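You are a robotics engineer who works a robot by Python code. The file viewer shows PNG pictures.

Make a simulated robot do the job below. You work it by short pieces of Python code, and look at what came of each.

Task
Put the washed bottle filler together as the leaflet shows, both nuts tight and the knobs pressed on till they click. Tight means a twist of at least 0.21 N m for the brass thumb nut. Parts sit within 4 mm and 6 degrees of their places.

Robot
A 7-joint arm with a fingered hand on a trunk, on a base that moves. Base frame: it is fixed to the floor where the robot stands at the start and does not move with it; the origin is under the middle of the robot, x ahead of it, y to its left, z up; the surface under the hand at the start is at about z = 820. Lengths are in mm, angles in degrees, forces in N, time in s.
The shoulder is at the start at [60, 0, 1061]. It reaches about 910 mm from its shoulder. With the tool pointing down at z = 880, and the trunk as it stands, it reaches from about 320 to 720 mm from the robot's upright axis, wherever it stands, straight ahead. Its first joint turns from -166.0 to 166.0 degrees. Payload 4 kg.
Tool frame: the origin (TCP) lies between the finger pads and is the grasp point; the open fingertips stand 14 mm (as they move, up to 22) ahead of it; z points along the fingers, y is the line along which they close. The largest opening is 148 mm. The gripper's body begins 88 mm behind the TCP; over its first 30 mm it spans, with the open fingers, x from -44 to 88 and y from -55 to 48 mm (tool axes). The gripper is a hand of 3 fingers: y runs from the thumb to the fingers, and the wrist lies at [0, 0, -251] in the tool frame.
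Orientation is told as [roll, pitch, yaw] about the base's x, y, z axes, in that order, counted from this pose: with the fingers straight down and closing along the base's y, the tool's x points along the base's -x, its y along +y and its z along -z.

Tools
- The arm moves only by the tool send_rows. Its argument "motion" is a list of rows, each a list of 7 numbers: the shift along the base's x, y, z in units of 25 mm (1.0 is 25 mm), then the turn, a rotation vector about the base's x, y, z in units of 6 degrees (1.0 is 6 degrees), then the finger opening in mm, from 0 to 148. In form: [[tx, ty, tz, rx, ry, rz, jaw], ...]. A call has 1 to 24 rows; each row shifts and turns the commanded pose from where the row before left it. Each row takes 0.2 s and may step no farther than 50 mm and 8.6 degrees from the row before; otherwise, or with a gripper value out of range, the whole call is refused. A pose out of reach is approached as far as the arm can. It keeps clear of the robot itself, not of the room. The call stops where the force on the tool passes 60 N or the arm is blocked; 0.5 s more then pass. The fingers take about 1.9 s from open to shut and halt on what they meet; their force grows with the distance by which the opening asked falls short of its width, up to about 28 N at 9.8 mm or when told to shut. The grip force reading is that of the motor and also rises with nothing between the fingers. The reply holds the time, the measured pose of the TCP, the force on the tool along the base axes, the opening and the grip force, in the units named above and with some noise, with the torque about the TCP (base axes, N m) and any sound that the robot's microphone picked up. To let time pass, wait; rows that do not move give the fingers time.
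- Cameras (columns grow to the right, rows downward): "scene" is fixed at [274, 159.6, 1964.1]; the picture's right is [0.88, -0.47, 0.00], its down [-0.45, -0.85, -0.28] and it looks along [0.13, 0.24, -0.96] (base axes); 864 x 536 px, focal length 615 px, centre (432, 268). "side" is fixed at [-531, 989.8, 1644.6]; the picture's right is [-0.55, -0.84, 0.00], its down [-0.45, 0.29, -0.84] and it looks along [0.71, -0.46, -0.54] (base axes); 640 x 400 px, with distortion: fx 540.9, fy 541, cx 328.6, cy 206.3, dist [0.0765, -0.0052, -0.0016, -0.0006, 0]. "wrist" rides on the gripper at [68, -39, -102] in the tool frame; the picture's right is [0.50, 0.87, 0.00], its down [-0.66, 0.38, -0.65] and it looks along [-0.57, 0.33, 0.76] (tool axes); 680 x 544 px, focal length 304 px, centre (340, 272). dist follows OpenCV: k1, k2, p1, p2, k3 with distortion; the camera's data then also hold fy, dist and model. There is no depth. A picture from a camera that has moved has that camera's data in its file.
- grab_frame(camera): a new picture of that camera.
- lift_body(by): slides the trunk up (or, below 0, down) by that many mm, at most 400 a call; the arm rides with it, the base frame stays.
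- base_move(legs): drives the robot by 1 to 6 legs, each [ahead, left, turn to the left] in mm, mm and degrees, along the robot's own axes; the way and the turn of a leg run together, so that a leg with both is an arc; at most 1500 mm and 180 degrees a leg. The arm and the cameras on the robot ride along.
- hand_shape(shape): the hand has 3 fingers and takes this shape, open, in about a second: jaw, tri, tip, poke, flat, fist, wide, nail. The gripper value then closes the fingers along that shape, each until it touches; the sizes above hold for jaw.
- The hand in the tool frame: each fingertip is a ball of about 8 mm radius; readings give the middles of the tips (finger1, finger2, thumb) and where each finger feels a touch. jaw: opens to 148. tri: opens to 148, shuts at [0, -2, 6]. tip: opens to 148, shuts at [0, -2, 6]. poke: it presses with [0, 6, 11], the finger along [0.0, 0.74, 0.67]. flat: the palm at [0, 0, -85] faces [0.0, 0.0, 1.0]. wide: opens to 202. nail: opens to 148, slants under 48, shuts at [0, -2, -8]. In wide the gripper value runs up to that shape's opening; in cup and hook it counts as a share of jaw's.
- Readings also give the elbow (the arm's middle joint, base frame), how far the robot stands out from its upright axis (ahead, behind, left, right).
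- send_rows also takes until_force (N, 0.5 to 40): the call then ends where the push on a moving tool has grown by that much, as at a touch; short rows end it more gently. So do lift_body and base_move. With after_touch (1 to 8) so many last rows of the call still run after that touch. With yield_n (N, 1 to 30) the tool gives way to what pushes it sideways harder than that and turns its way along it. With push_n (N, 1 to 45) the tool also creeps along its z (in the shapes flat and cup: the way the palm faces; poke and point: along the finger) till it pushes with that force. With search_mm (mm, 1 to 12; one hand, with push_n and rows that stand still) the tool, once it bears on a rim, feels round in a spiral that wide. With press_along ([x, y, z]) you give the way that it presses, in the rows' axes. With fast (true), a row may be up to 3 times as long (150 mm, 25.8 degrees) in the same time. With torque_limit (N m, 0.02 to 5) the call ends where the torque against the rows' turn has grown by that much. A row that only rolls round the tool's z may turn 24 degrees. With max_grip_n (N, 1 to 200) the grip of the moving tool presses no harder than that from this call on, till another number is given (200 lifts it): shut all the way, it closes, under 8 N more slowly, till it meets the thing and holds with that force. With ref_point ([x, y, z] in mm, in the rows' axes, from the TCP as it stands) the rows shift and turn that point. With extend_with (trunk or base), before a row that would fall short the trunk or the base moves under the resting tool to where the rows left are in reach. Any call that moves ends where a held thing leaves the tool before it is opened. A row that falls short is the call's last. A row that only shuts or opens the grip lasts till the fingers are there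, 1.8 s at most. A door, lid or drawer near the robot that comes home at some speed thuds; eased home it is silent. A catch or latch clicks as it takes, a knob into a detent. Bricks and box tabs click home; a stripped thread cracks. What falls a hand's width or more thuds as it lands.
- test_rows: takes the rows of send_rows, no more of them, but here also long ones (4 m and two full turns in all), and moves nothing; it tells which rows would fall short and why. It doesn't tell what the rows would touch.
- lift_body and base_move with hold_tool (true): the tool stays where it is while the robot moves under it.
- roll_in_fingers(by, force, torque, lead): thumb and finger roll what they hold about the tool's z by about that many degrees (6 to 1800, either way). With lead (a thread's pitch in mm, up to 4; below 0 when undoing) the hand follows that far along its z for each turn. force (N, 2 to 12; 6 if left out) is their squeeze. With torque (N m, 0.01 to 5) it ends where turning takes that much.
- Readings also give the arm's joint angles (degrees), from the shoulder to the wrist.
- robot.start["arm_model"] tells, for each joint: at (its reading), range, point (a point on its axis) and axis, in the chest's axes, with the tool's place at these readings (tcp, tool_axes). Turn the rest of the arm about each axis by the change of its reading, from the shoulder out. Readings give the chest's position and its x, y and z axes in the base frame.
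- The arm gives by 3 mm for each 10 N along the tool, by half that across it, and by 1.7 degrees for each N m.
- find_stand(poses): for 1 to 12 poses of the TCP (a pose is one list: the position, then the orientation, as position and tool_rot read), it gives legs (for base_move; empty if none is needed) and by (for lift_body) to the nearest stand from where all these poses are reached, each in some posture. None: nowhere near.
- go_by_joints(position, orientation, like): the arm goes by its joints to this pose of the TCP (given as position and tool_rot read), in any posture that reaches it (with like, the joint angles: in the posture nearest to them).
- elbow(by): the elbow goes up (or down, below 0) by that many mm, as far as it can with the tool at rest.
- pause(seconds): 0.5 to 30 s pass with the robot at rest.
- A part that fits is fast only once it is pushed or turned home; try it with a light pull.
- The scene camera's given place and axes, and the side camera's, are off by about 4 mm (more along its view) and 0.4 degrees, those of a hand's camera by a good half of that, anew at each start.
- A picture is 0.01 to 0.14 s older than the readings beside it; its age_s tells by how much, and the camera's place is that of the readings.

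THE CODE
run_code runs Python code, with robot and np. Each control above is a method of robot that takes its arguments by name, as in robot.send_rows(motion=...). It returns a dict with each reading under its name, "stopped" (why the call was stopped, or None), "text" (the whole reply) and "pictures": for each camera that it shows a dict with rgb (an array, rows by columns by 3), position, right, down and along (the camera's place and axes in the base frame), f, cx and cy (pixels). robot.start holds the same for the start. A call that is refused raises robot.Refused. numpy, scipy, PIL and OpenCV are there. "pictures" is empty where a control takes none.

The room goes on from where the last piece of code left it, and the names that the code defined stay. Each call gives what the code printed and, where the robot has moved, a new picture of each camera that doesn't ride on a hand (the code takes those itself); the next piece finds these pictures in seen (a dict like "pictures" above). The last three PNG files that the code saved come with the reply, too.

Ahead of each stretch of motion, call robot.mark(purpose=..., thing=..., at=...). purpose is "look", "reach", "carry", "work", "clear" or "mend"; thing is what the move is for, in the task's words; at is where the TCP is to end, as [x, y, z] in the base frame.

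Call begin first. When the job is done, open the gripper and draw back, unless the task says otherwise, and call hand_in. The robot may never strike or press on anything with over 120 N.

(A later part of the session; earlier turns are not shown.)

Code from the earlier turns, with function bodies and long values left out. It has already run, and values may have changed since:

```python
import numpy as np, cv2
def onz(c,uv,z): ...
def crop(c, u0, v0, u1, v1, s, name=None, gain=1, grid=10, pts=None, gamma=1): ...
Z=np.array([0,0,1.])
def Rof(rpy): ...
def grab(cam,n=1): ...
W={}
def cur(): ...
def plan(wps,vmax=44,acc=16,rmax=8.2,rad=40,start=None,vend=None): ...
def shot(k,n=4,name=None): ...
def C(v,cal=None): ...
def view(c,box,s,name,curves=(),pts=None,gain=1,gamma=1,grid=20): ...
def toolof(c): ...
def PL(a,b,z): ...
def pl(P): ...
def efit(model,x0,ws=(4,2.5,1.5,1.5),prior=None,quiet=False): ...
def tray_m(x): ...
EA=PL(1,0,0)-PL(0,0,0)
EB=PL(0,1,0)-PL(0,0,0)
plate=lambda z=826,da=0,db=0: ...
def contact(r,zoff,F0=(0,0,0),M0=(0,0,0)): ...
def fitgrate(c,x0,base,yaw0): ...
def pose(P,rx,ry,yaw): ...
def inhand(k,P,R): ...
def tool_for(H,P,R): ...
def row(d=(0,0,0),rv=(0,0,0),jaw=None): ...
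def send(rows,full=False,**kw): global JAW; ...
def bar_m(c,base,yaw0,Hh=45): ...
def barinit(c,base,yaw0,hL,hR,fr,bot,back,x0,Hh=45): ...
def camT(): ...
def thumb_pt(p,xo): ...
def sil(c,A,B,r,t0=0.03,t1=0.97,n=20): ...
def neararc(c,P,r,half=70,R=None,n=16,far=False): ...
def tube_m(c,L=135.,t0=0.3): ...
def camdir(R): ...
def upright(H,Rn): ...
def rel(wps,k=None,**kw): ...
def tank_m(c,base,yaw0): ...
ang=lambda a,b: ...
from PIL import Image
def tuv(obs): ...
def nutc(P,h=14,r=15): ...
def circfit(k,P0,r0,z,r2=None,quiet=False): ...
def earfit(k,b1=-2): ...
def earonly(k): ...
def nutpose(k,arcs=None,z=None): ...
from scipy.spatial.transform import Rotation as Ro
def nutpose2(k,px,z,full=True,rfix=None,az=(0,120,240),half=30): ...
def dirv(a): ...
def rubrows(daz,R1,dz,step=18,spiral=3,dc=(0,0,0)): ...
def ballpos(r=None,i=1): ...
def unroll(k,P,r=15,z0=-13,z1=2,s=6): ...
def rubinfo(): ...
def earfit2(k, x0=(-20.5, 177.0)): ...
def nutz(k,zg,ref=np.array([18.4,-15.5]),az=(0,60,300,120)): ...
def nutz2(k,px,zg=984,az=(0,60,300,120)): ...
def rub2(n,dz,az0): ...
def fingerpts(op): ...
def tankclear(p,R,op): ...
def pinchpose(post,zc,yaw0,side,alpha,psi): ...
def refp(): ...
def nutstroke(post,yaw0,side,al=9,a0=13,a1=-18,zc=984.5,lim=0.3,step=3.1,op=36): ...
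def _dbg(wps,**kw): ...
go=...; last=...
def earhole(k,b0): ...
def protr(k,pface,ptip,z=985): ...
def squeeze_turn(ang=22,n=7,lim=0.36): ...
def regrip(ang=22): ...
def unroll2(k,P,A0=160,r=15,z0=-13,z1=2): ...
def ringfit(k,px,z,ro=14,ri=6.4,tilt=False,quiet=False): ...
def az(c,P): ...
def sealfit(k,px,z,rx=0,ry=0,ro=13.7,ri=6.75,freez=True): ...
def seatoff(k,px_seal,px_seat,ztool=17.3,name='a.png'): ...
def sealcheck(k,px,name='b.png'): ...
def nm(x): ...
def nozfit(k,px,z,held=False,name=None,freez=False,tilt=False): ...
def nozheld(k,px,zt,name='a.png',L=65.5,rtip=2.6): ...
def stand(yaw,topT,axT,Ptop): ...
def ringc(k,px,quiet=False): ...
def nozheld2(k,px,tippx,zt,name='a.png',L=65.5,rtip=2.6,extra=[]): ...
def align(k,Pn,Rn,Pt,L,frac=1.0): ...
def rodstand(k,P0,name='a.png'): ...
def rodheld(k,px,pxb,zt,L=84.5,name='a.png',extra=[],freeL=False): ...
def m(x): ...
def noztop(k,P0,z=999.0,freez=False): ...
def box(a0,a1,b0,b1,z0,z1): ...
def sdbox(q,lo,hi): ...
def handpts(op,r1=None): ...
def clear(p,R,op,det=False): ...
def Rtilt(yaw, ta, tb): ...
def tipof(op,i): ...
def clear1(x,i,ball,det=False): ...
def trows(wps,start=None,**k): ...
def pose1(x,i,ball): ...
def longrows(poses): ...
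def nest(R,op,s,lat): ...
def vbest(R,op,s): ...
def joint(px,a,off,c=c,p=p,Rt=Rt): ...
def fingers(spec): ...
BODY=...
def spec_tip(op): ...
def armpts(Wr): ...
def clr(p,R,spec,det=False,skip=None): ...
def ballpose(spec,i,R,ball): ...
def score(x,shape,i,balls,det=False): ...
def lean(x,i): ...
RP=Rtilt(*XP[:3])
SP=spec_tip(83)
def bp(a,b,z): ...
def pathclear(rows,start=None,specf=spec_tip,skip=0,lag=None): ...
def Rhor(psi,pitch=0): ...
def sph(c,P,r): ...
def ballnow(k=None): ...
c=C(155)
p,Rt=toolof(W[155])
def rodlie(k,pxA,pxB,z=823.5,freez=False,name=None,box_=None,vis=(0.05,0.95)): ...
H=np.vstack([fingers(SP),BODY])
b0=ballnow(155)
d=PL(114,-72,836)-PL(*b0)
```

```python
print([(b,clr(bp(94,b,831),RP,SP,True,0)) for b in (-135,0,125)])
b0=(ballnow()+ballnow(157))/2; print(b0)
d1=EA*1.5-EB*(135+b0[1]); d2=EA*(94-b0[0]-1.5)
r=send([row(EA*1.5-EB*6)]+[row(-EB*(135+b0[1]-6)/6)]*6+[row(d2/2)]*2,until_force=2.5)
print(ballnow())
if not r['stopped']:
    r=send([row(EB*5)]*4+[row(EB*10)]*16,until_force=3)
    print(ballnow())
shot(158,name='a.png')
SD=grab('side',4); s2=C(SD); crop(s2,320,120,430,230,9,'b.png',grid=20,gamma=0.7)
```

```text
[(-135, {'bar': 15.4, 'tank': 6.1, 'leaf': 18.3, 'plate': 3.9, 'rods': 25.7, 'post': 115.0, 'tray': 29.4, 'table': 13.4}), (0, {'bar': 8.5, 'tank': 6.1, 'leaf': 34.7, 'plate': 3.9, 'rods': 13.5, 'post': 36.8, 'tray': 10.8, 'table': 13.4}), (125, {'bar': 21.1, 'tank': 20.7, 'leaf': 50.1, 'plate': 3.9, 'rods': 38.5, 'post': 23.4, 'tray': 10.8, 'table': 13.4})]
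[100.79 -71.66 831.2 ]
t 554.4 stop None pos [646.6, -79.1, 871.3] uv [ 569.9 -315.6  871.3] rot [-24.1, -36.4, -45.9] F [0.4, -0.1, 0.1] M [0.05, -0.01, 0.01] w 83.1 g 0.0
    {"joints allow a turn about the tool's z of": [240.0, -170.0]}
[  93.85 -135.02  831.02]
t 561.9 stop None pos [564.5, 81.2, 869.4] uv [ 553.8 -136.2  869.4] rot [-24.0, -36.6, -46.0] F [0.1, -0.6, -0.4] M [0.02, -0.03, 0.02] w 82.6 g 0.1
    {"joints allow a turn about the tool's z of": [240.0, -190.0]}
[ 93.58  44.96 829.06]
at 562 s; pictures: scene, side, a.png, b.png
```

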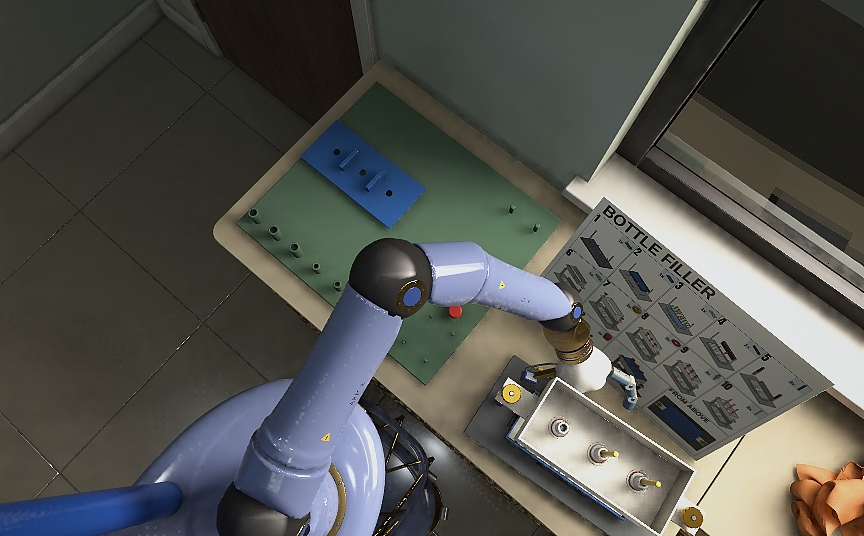

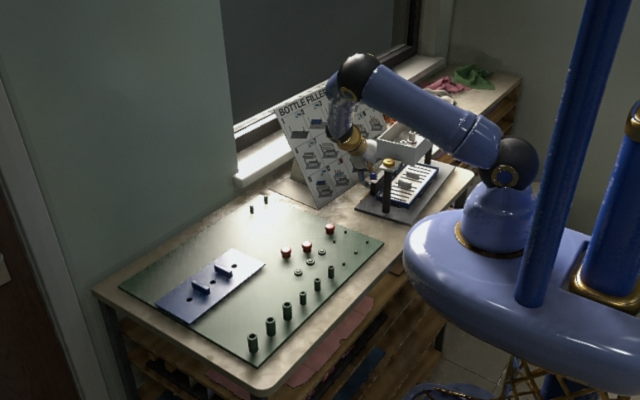

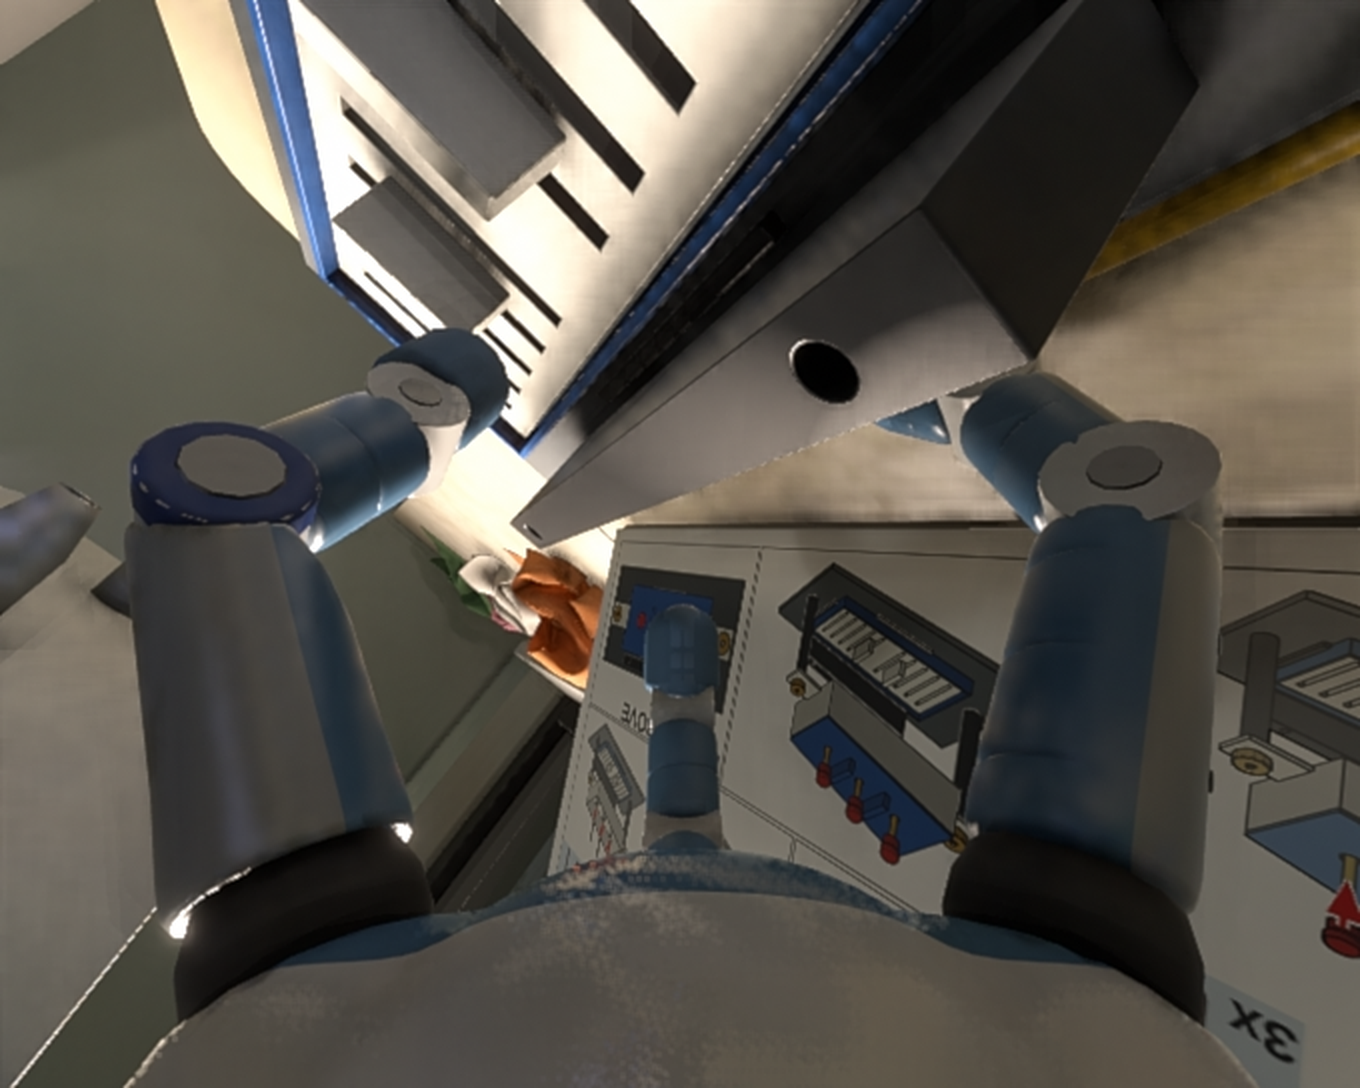

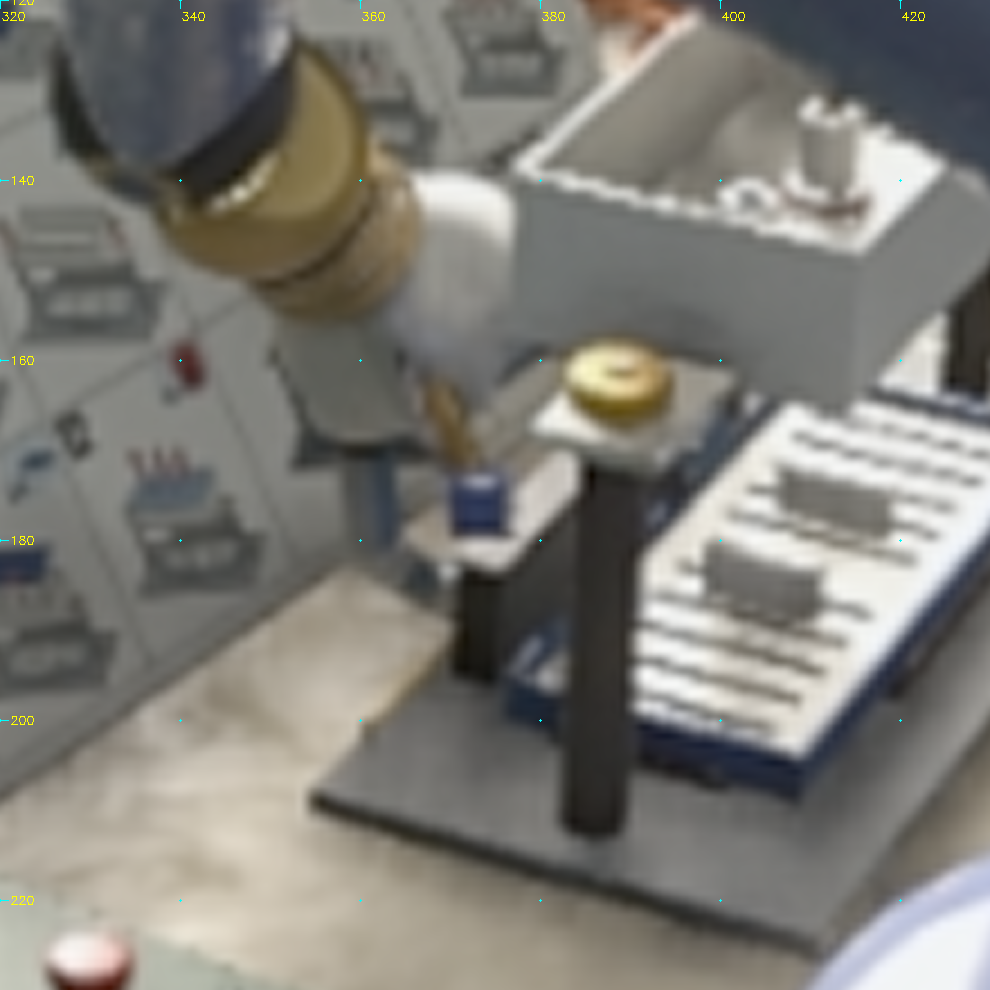

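```python
r=send([row(EB*10+Z*0.1)]*7+[row(EB*6),row(EB*4),row(EB*2)],until_force=3)
print(ballnow())
shot(159,name='a.png')
SD=grab('side',4); s2=C(SD); crop(s2,310,140,410,240,9,'b.png',grid=20,gamma=0.7)
SC=grab('scene',4); s=C(SC); crop(s,470,300,580,410,9,'c.png',grid=20,gamma=0.7)
```

```text
t 565.7 stop None pos [526.4, 155.8, 870.9] uv [546.4 -52.7 870.9] rot [-24.1, -36.4, -46.0] F [0.3, 0.2, -1.0] M [0.01, -0.02, -0.02] w 82.7 g 0.1
    {"joints allow a turn about the tool's z of": [230.0, -200.0]}
[ 93.44 128.83 830.62]
at 566 s; pictures: scene, side, a.png, b.png, c.png
```

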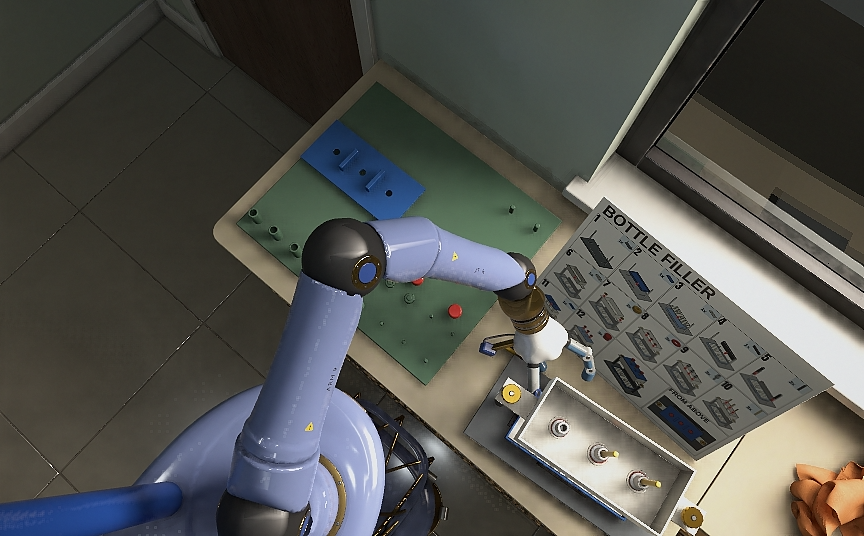

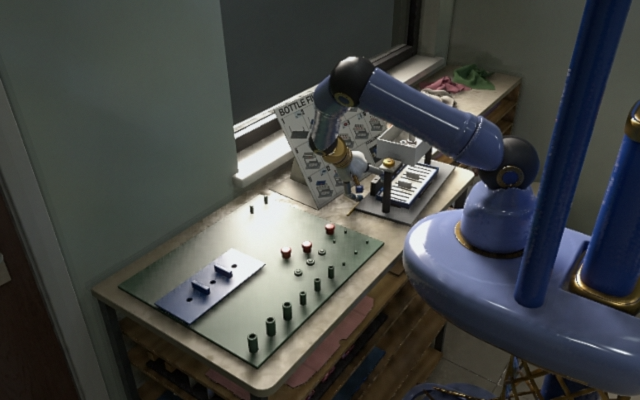

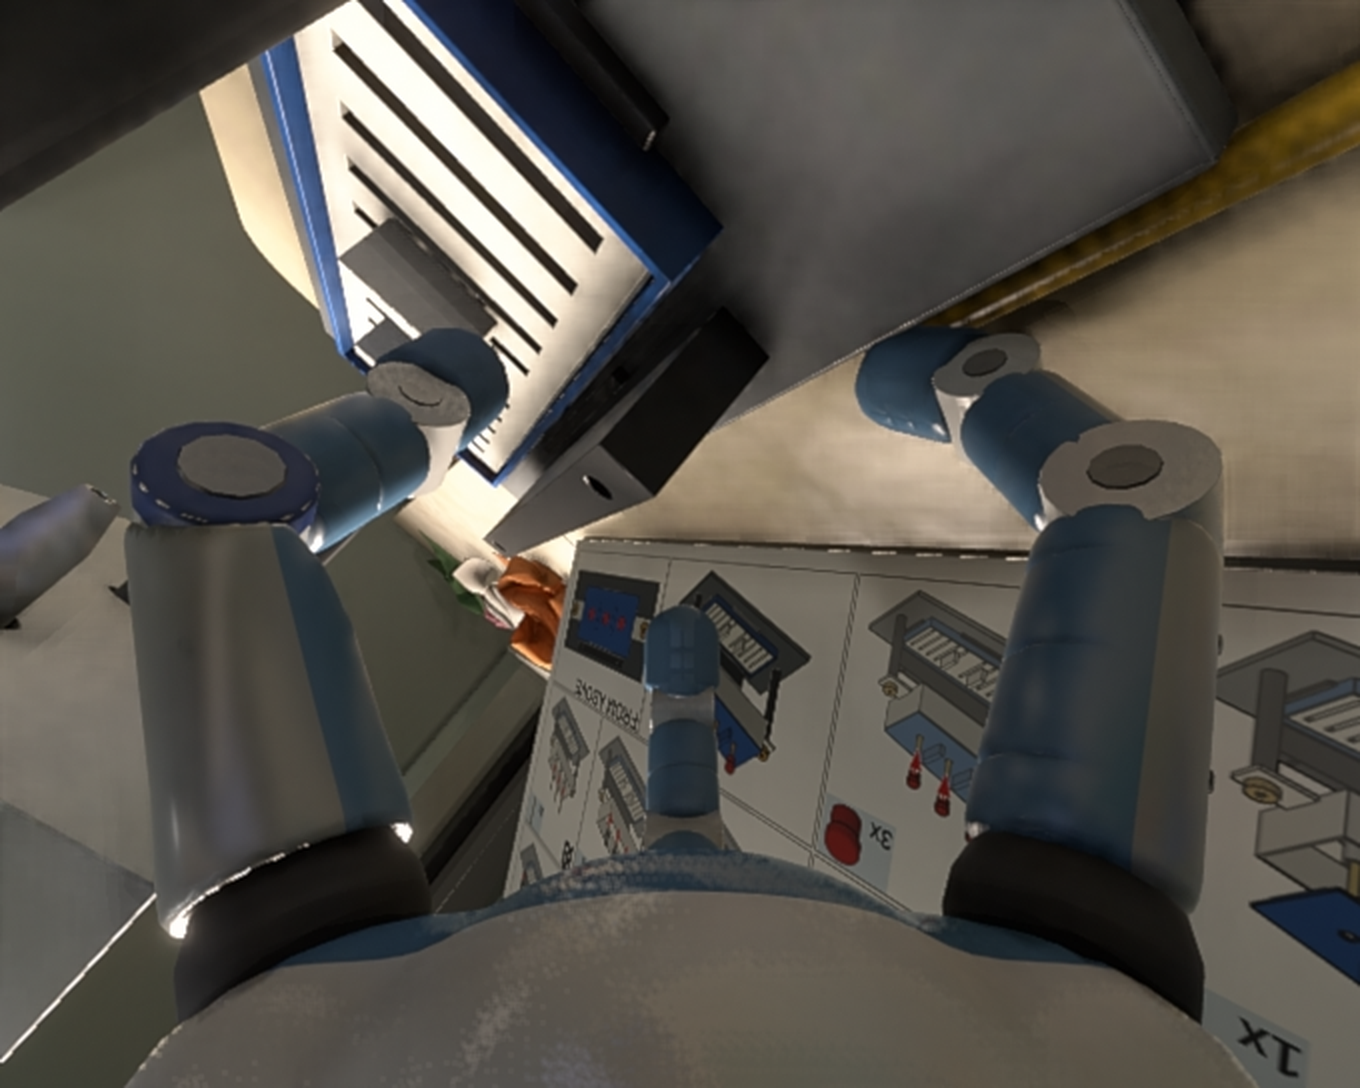

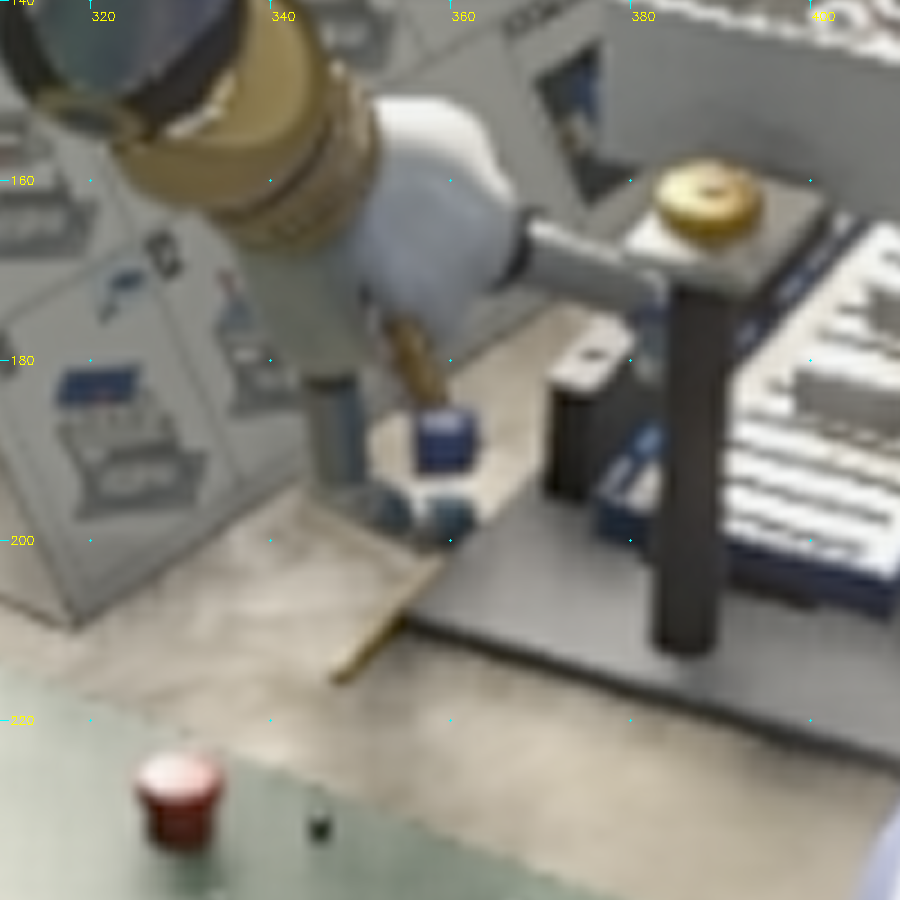

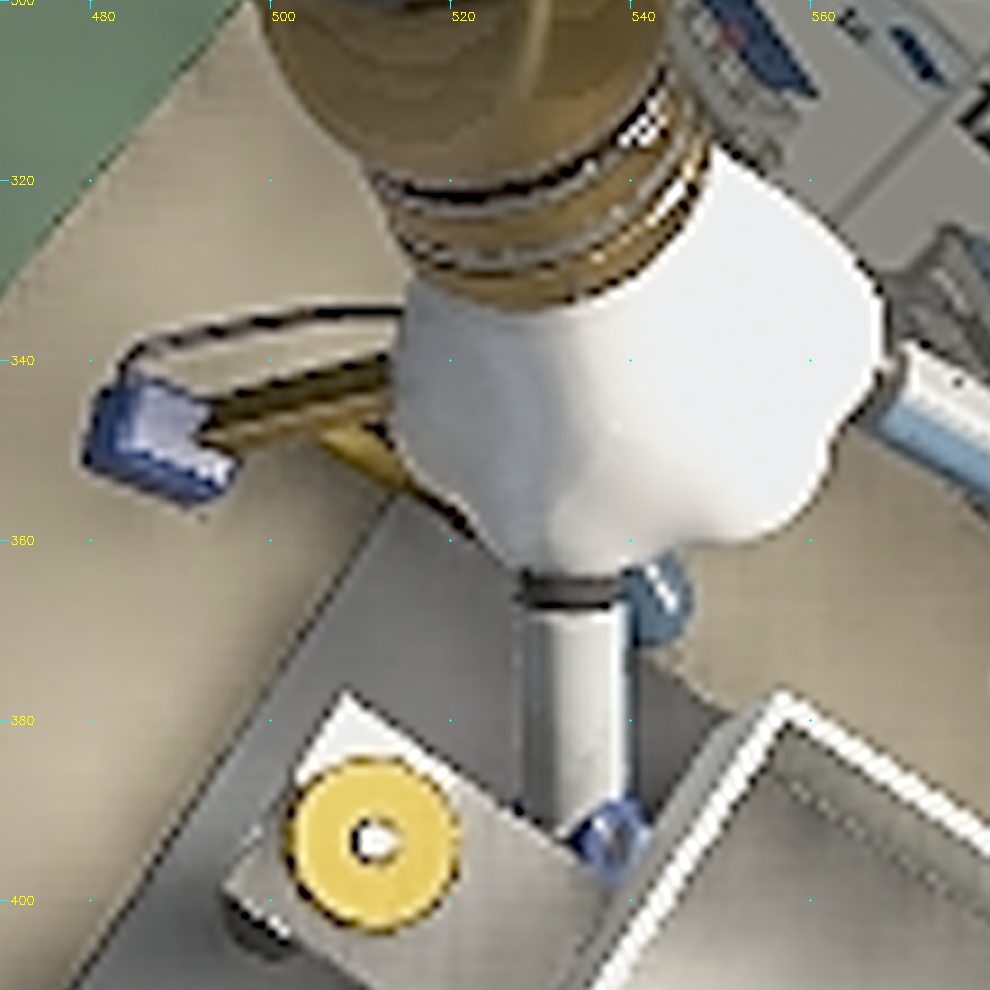

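```python
Fe=onz(s2,(347.3,215.5),823.5); print(pl(Fe))
g=PL(88,pl(Fe)[1]-15,862); p0,Ra=cur()
wps=[(p0+Z*12+EA*4+EB*8,Ra,83),(PL(86,185,895),Rtilt(-59,6,16),55),(g,Rof([0,0,-63]),24)]
rows=plan(wps,vmax=24,acc=8,rad=20); pc=pathclear(rows); print(pc); print(pathclear(rows,lag=83))
```

```text
[ 84.39 224.19 823.5 ]
[('plate', 7.0), ('plate', 15.4), ('post', 11.3), ('post', 10.6), ('post', 14.2), ('post', 23.2), ('post', 29.7), ('plate', 27.3), ('plate', 24.5)]
[('plate', 7.0), ('plate', 15.0), ('post', 9.5), ('post', 6.9), ('post', 9.2), ('post', 18.2), ('post', 24.2), ('post', 27.3), ('post', 26.2)]
at 566 s; pictures: none, as the robot has not moved
```

```python
g=PL(86.5,209,862)
wps=[(p0+Z*12+EA*8+EB*8,Ra,83),(PL(97,185,893),Rtilt(-59,6,18),52),(g,Rof([0,0,-63]),24)]
rows=plan(wps,vmax=22,acc=8,rad=20); pc=pathclear(rows,lag=83); print(pc)
if min(v for k,v in pc[1:])>10:
    r=go(wps,vmax=22,acc=8,rad=20,full=True)
    shot(160,name='a.png')
```

```text
[('plate', 7.8), ('plate', 17.2), ('post', 15.6), ('post', 15.1), ('post', 17.1), ('post', 23.1), ('post', 25.6), ('post', 27.2), ('post', 24.8)]
t: 568.5
position: [480.7, 251.0, 860.0]
tool_rot: [0.1, 0.0, -63.0]
ft_force: [0.1, 0.5, 0.1]
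torque: [0.02, -0.01, 0.03]
grip_width: 22.9
grasp_force: 0.1
shape: nail
fingertips: [[17.4, 9.4, -7.3], [-17.1, 10.4, -7.8], [0.2, -20.2, -7.6]]
joint angles: [5.2, 40.5, -9.6, 111.8, 13.0, 28.7, -29.2]
elbow: [291.6, 252.2, 1378.6]
joints allow a turn about the tool's z of: [240.0, -210.0]
trunk travel left (down, up): [-581.0, 9.0]
robot x, y, heading: [1.7, 164.7, 21.7]
stands out: [534.0, 334.0, 341.0, 327.0]
chest position: [-1.1, 163.9, 1145.2]
chest axes: [[0.9281, 0.3723, -0.0001], [-0.3723, 0.9281, 0.0], [0.0001, 0.0, 1.0]]
at 569 s; pictures: scene, side, a.png
```

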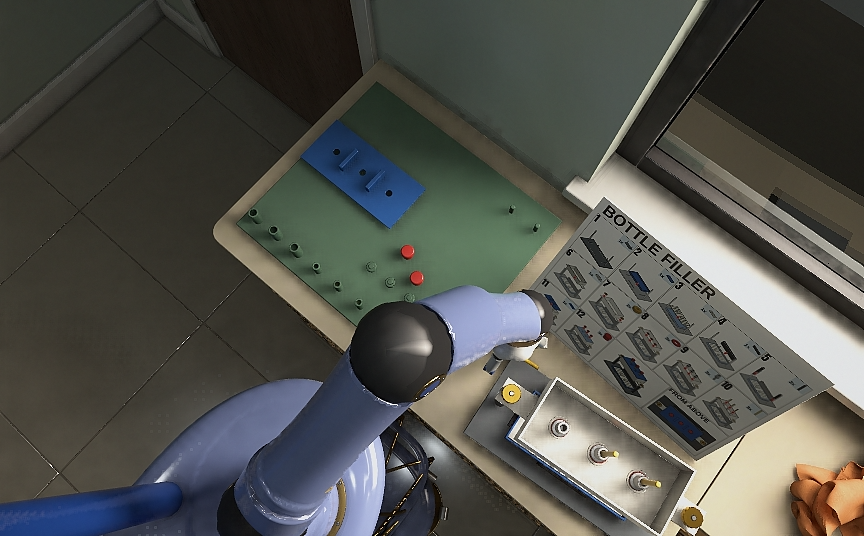

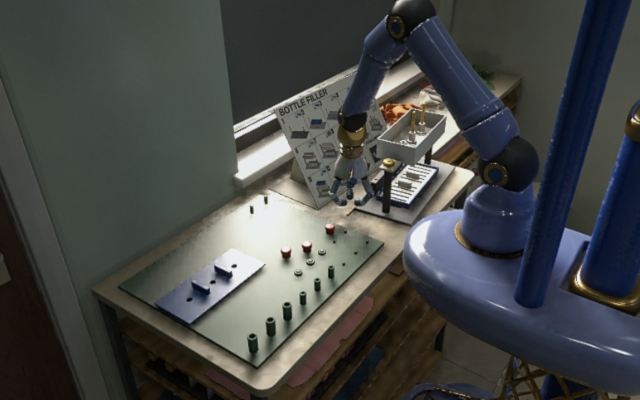

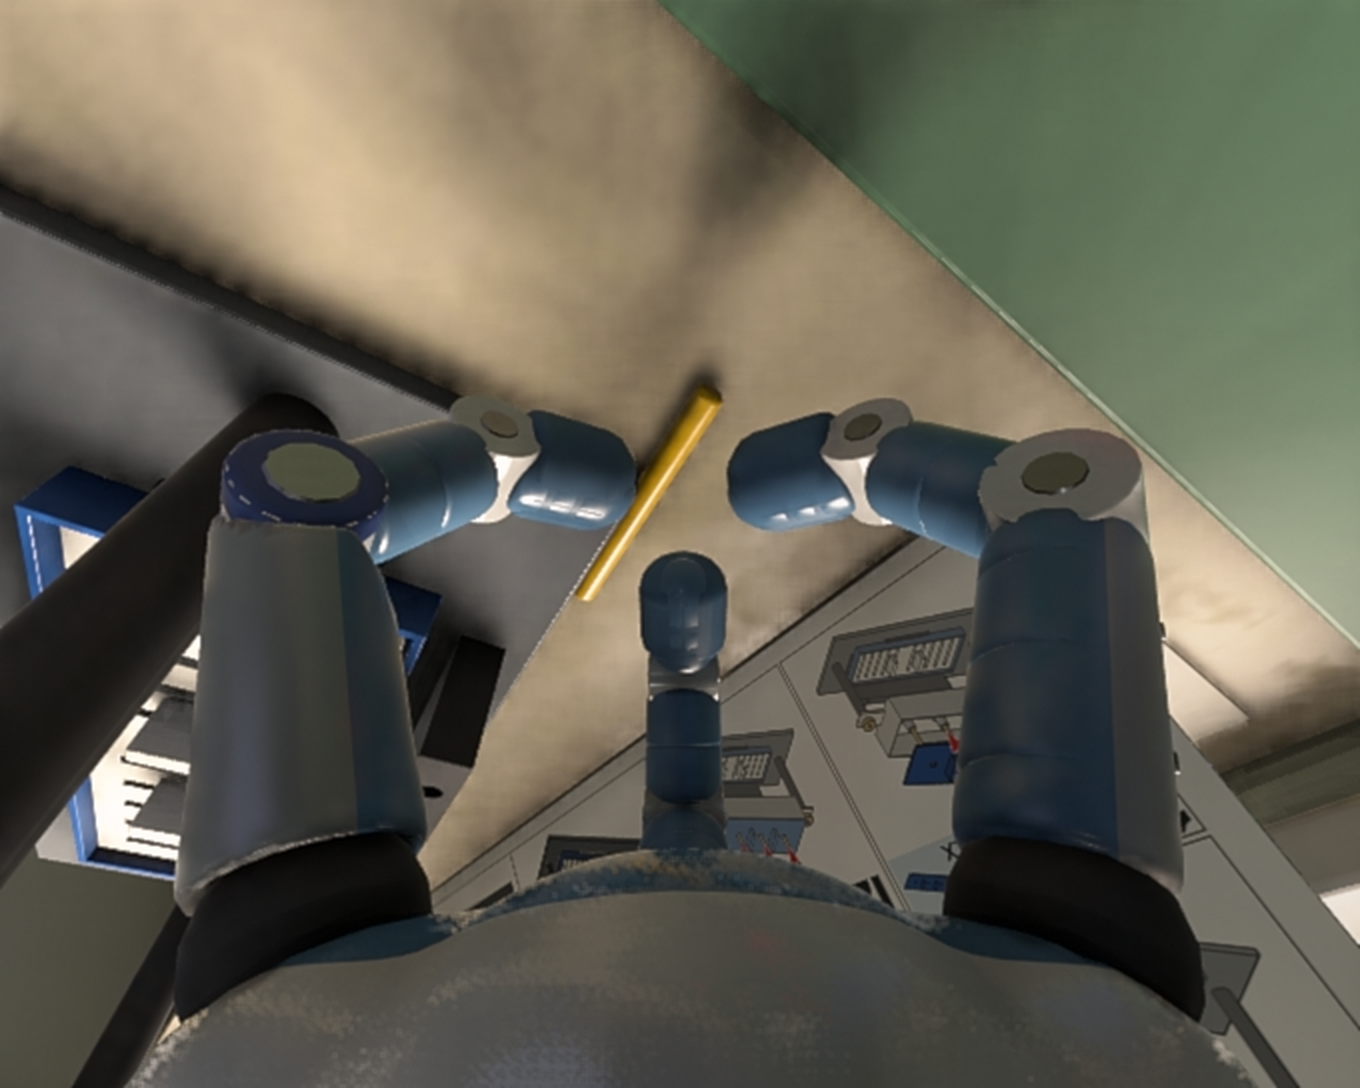

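```python
c=C(160); p,Rt=toolof(W[160]); print(p,cur()[0])
A_,B_=rodlie(160,(355.5,197.5),(291.5,299),z=823,name='a.png',box_=(270,170,400,320))
e=(A_-B_)/85; yawr=np.degrees(np.arctan2(e[1],e[0]))-180; print('yaw',yawr)
print([pl(onz(c,q,824.5)) for q in [(225,200),(10,95),(275,315),(245,355)]])
print(joint((431.5,213),30,8,c,p,Rt),joint((528,236),30,8,c,p,Rt))
```

```text
[479.45187262 252.2395323  860.31185078] [480.7 251.  860. ]
fit [493.04 227.59 823.     2.11] inl 39/68 med 0.25
A [ 82.67 222.47 823.  ] B [ 88.15 137.65 823.  ]
yaw -59.30548285609079
[array([ 29.86, 186.05, 824.5 ]), array([-58.07, 188.8 , 824.5 ]), array([ 83.82, 117.85, 824.5 ]), array([ 81.08,  62.05, 824.5 ])]
[ 39.8 -13.6] [ 58.6 -41.6]
at 569 s; pictures: a.png
```

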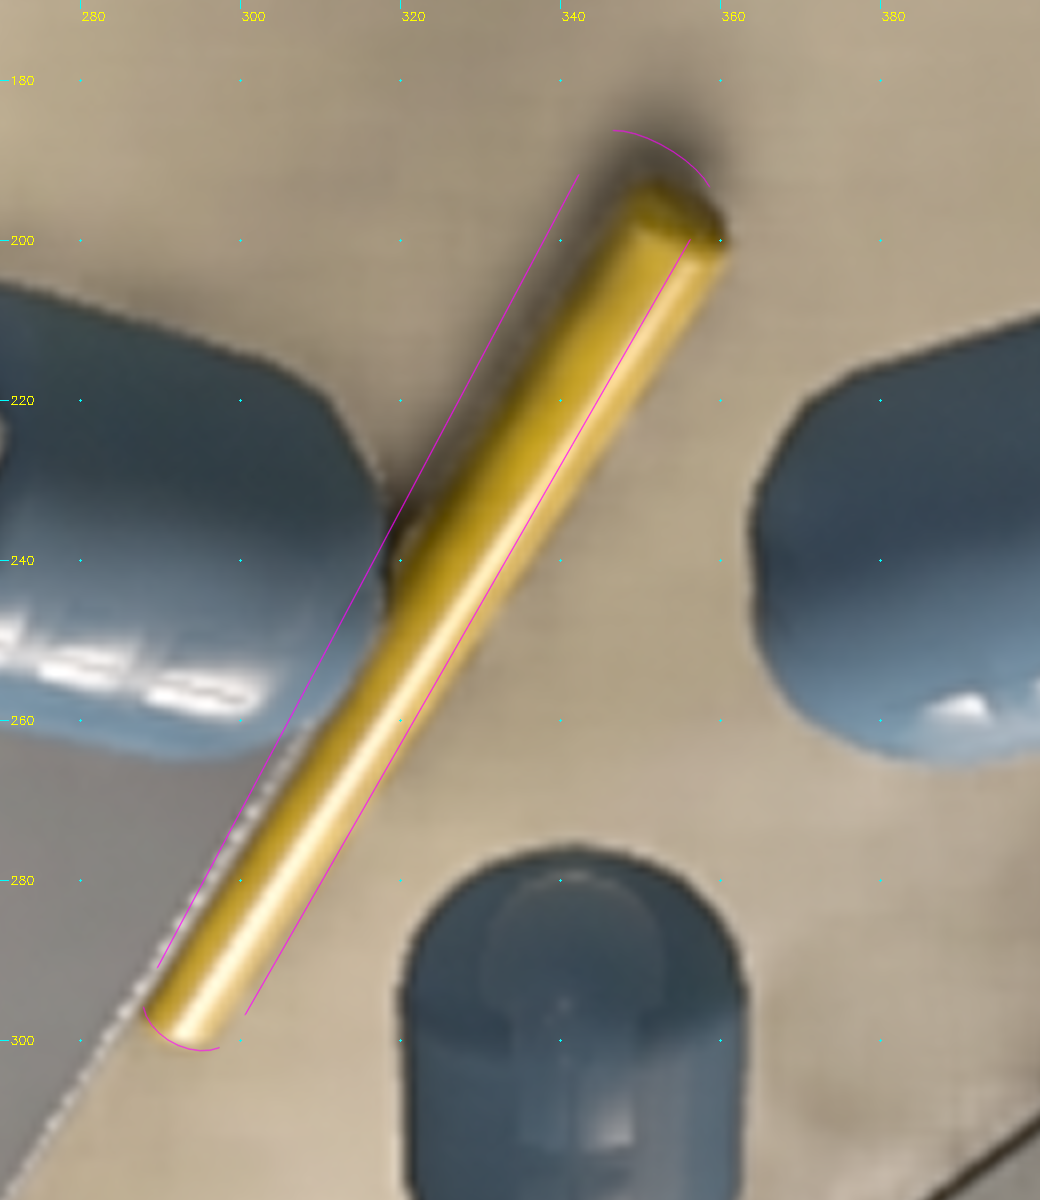

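```python
A_=onz(c,(354.5,198),823); B_=onz(c,(292.3,296),823); print(pl(A_),pl(B_),np.linalg.norm(A_-B_))
e=(A_-B_)/np.linalg.norm(A_-B_); yawr=np.degrees(np.arctan2(e[1],e[0]))-180; print(yawr)
R1=Rof([0,0,yawr]); G=A_-e*19.5; tg=G-R1@np.array([-1.0,-4.5,0]); d=tg-p; d[2]=0; print(d,pl(G))
dy=yawr+63
r=send([row(d*0.5+[0,0,-6],(0,0,dy/2)),row(d*0.5+[0,0,-8],(0,0,dy/2)),row((0,0,-6)),row((0,0,-4))])
shot(161); c=C(161); p,Rt=toolof(W[161]); print(p); crop(c,270,170,400,330,7,'a.png',grid=10,gamma=0.7)
```

```text
[ 85.78 218.48 823.  ] [ 87.04 139.11 823.  ] 79.38316043031263
-62.09080765728474
[ 9.11132853 -4.49039917  0.        ] [ 86.09 198.99 823.  ]
t 569.9 stop None pos [490.1, 248.1, 838.2] uv [547.4  46.4 838.2] rot [0.0, 0.1, -62.5] F [-0.2, 0.1, 0.3] M [0.0, -0.01, -0.03] w 22.9 g 0.1
    {"joints allow a turn about the tool's z of": [240.0, -200.0]}
[490.25397335 248.61066281 837.63737459]
at 570 s; pictures: scene, side, a.png
```

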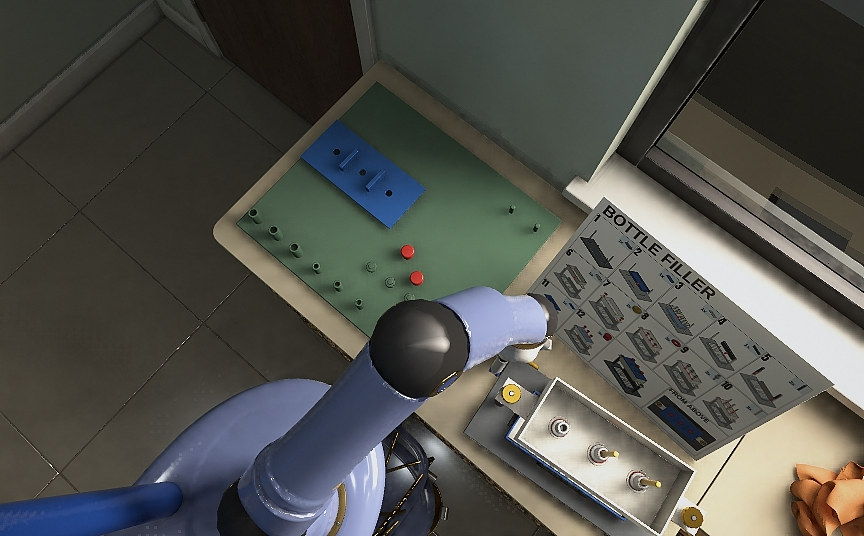

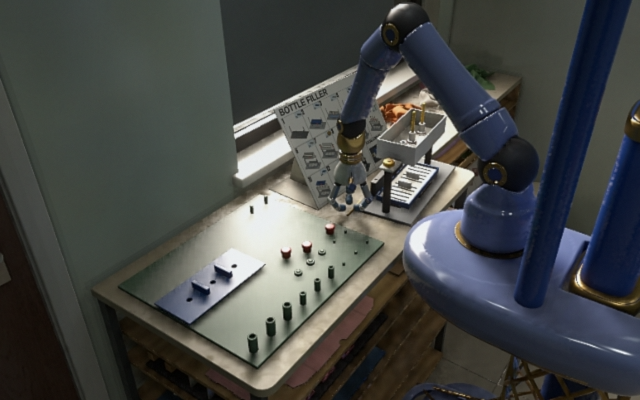

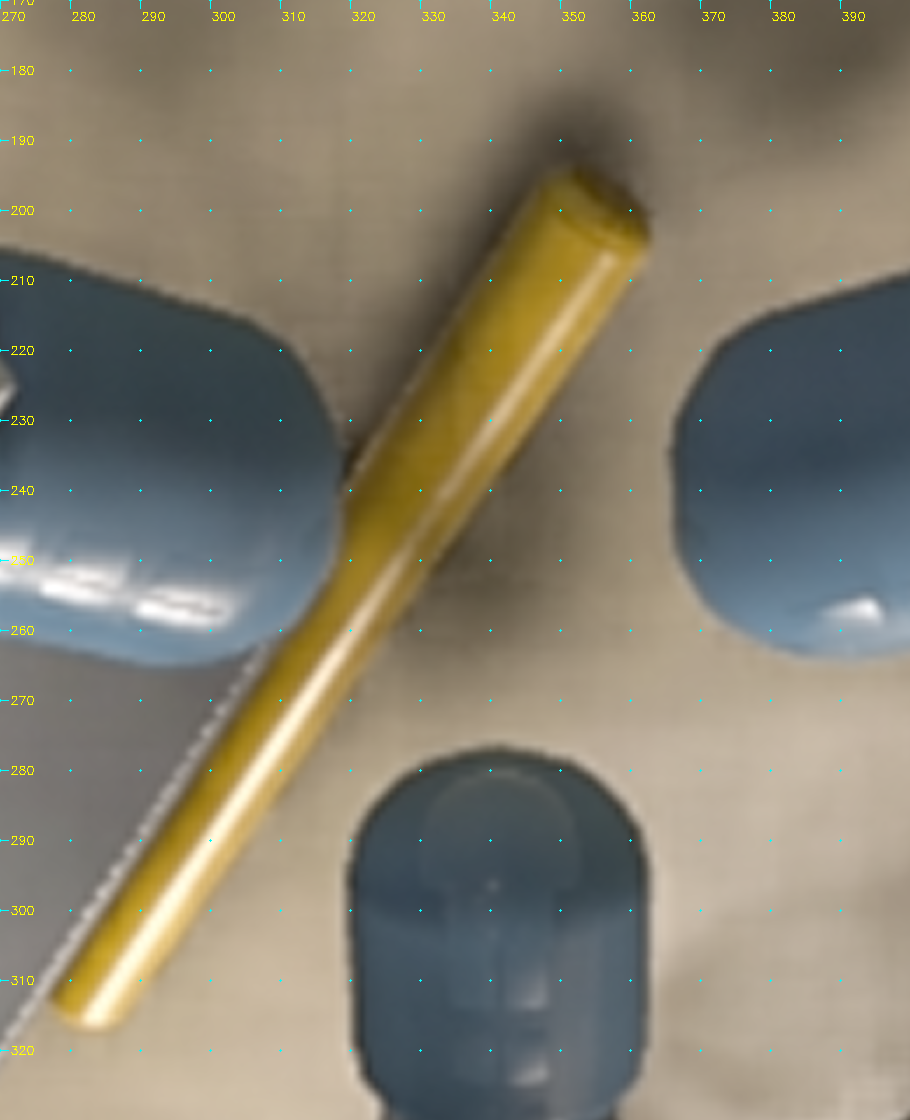

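```python
import inspect
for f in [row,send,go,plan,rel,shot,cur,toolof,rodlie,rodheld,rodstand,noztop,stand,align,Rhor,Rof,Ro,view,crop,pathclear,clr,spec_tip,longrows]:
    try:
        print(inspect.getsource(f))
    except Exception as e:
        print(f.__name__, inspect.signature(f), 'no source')
print(cur())
print(last.get('text'))
from PIL import Image
Image.fromarray(W[161]['rgb']).resize((1360,1088),Image.BICUBIC).save('w161.png')
```

```text
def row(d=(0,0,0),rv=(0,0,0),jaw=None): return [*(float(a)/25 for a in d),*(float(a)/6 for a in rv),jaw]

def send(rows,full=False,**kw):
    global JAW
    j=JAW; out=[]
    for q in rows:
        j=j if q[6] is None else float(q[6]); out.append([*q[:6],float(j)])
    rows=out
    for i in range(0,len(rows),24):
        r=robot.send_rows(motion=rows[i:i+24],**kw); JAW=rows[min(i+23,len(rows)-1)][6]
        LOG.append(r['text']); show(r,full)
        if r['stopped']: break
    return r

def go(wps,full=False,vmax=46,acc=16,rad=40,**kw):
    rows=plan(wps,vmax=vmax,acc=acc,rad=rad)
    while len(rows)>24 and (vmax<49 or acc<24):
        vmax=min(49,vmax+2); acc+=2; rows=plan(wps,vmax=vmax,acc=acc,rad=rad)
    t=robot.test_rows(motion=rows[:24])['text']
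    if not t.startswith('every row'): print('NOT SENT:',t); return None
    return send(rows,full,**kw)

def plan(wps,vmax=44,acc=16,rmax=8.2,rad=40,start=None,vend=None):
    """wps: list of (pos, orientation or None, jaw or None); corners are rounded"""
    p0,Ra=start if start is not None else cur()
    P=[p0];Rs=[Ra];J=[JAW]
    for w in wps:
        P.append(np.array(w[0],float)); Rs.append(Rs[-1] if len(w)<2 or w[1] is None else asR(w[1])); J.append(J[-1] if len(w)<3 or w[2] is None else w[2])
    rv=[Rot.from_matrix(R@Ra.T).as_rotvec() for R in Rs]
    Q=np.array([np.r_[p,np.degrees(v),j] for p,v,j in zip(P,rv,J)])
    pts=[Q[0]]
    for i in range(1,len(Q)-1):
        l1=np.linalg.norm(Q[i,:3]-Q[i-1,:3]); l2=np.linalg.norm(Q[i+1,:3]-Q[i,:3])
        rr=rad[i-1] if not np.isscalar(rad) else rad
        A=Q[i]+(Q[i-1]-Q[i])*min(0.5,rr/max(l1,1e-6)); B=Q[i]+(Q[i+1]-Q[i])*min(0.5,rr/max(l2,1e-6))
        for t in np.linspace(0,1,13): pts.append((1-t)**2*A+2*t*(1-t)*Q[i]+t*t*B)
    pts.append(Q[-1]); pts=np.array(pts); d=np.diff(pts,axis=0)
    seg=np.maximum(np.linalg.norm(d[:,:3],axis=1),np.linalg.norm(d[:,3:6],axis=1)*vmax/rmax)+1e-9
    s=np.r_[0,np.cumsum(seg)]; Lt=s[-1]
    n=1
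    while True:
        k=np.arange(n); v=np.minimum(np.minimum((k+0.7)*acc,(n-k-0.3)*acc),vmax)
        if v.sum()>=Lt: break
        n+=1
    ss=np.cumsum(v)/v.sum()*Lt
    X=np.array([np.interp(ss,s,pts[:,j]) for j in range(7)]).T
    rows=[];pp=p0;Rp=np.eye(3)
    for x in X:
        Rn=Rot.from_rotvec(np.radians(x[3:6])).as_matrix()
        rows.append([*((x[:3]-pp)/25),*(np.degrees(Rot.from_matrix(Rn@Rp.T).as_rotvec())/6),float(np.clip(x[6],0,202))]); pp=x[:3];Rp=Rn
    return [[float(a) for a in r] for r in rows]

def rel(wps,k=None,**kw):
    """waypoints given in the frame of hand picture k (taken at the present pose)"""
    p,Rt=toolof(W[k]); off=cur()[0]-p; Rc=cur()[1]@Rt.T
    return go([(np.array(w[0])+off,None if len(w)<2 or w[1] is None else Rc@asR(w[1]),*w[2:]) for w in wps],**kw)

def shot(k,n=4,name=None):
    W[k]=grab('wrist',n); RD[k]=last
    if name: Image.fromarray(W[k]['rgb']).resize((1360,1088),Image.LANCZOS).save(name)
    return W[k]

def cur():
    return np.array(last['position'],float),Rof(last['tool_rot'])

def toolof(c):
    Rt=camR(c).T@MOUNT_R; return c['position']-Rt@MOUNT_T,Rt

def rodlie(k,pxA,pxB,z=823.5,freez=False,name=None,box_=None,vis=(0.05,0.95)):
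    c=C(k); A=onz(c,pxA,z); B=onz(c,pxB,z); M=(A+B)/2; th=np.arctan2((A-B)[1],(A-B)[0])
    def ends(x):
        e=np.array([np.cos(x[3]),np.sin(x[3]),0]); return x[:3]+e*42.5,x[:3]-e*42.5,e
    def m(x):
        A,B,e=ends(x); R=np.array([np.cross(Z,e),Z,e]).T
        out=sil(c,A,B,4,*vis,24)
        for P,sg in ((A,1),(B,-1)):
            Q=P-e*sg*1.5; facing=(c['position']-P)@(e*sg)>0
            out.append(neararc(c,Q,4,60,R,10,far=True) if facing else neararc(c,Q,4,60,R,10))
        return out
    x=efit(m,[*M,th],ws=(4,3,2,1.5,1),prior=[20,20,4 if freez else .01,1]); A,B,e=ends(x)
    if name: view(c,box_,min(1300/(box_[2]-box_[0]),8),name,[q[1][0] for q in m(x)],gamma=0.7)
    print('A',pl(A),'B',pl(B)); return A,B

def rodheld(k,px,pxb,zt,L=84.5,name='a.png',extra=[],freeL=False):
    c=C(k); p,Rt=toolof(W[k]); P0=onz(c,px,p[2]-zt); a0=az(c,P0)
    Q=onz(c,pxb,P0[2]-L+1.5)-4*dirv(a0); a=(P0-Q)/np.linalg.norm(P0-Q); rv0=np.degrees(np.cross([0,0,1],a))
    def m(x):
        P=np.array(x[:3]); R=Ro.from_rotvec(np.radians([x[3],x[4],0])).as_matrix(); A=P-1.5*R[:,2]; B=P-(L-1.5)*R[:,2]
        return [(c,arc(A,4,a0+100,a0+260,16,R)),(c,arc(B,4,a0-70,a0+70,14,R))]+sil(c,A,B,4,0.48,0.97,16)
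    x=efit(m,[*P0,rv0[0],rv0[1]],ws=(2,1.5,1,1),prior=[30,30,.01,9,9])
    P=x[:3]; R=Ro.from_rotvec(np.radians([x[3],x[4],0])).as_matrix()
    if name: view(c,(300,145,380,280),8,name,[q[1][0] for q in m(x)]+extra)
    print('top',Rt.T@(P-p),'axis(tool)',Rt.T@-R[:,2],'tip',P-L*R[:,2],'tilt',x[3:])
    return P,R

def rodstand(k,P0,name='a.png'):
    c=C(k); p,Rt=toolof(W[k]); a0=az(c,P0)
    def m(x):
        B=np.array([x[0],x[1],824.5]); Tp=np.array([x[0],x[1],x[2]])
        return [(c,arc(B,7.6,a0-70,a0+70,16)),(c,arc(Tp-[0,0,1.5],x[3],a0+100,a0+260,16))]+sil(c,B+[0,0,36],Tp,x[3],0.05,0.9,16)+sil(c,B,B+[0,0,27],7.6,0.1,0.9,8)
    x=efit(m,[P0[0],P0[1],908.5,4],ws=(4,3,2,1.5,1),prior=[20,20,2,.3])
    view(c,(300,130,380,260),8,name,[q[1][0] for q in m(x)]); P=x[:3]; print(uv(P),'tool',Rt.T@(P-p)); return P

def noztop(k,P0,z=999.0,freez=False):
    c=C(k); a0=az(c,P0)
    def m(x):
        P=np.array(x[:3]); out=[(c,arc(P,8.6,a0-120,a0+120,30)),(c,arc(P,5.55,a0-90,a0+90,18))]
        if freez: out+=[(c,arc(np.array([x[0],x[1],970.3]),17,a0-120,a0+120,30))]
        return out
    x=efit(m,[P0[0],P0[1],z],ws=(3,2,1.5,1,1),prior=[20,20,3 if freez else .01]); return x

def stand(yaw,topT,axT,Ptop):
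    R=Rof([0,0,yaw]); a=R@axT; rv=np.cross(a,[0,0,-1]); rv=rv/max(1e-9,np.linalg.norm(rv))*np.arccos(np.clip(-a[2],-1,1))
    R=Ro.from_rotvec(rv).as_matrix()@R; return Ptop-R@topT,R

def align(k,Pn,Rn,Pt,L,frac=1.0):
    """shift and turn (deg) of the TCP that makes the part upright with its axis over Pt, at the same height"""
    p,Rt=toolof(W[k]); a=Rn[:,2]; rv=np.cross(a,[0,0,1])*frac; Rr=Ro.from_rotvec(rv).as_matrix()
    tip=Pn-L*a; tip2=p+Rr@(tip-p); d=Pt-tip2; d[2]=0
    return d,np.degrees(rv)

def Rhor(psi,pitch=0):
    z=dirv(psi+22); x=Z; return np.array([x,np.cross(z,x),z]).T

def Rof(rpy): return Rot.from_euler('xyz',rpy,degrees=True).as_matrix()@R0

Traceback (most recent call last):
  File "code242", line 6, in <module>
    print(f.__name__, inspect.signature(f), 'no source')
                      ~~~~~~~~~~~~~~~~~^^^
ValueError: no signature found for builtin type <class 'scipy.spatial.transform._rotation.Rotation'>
at 570 s; pictures: none, as the robot has not moved
```

```python
print(cur())
print(last.get('text'))
from PIL import Image
Image.fromarray(W[161]['rgb']).resize((1360,1088),Image.BICUBIC).save('w161.png')
```

```text
(array([490.1, 248.1, 838.2]), array([[-4.61747910e-01,  8.87010833e-01, -8.05902953e-04],
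       [ 8.87009482e-01,  4.61748613e-01,  1.54812517e-03],
       [ 1.74532837e-03,  0.00000000e+00, -9.99998477e-01]]))
t: 569.9
position: [490.1, 248.1, 838.2]
tool_rot: [0.0, 0.1, -62.5]
ft_force: [-0.2, 0.1, 0.3]
torque: [0.0, -0.01, -0.03]
grip_width: 22.9
grasp_force: 0.1
shape: nail
fingertips: [[17.4, 9.4, -7.3], [-17.1, 10.4, -7.8], [0.2, -20.2, -7.6]]
joint angles: [6.9, 44.6, -8.6, 109.1, 13.2, 27.3, -30.5]
elbow: [311.1, 250.8, 1358.5]
joints allow a turn about the tool's z of: [240.0, -200.0]
trunk travel left (down, up): [-581.0, 9.0]
robot x, y, heading: [1.7, 164.7, 21.7]
stands out: [542.0, 334.0, 341.0, 327.0]
chest position: [-1.1, 163.9, 1145.2]
chest axes: [[0.9281, 0.3723, -0.0001], [-0.3723, 0.9281, 0.0], [0.0, 0.0001, 1.0]]
at 570 s; pictures: w161.png
```

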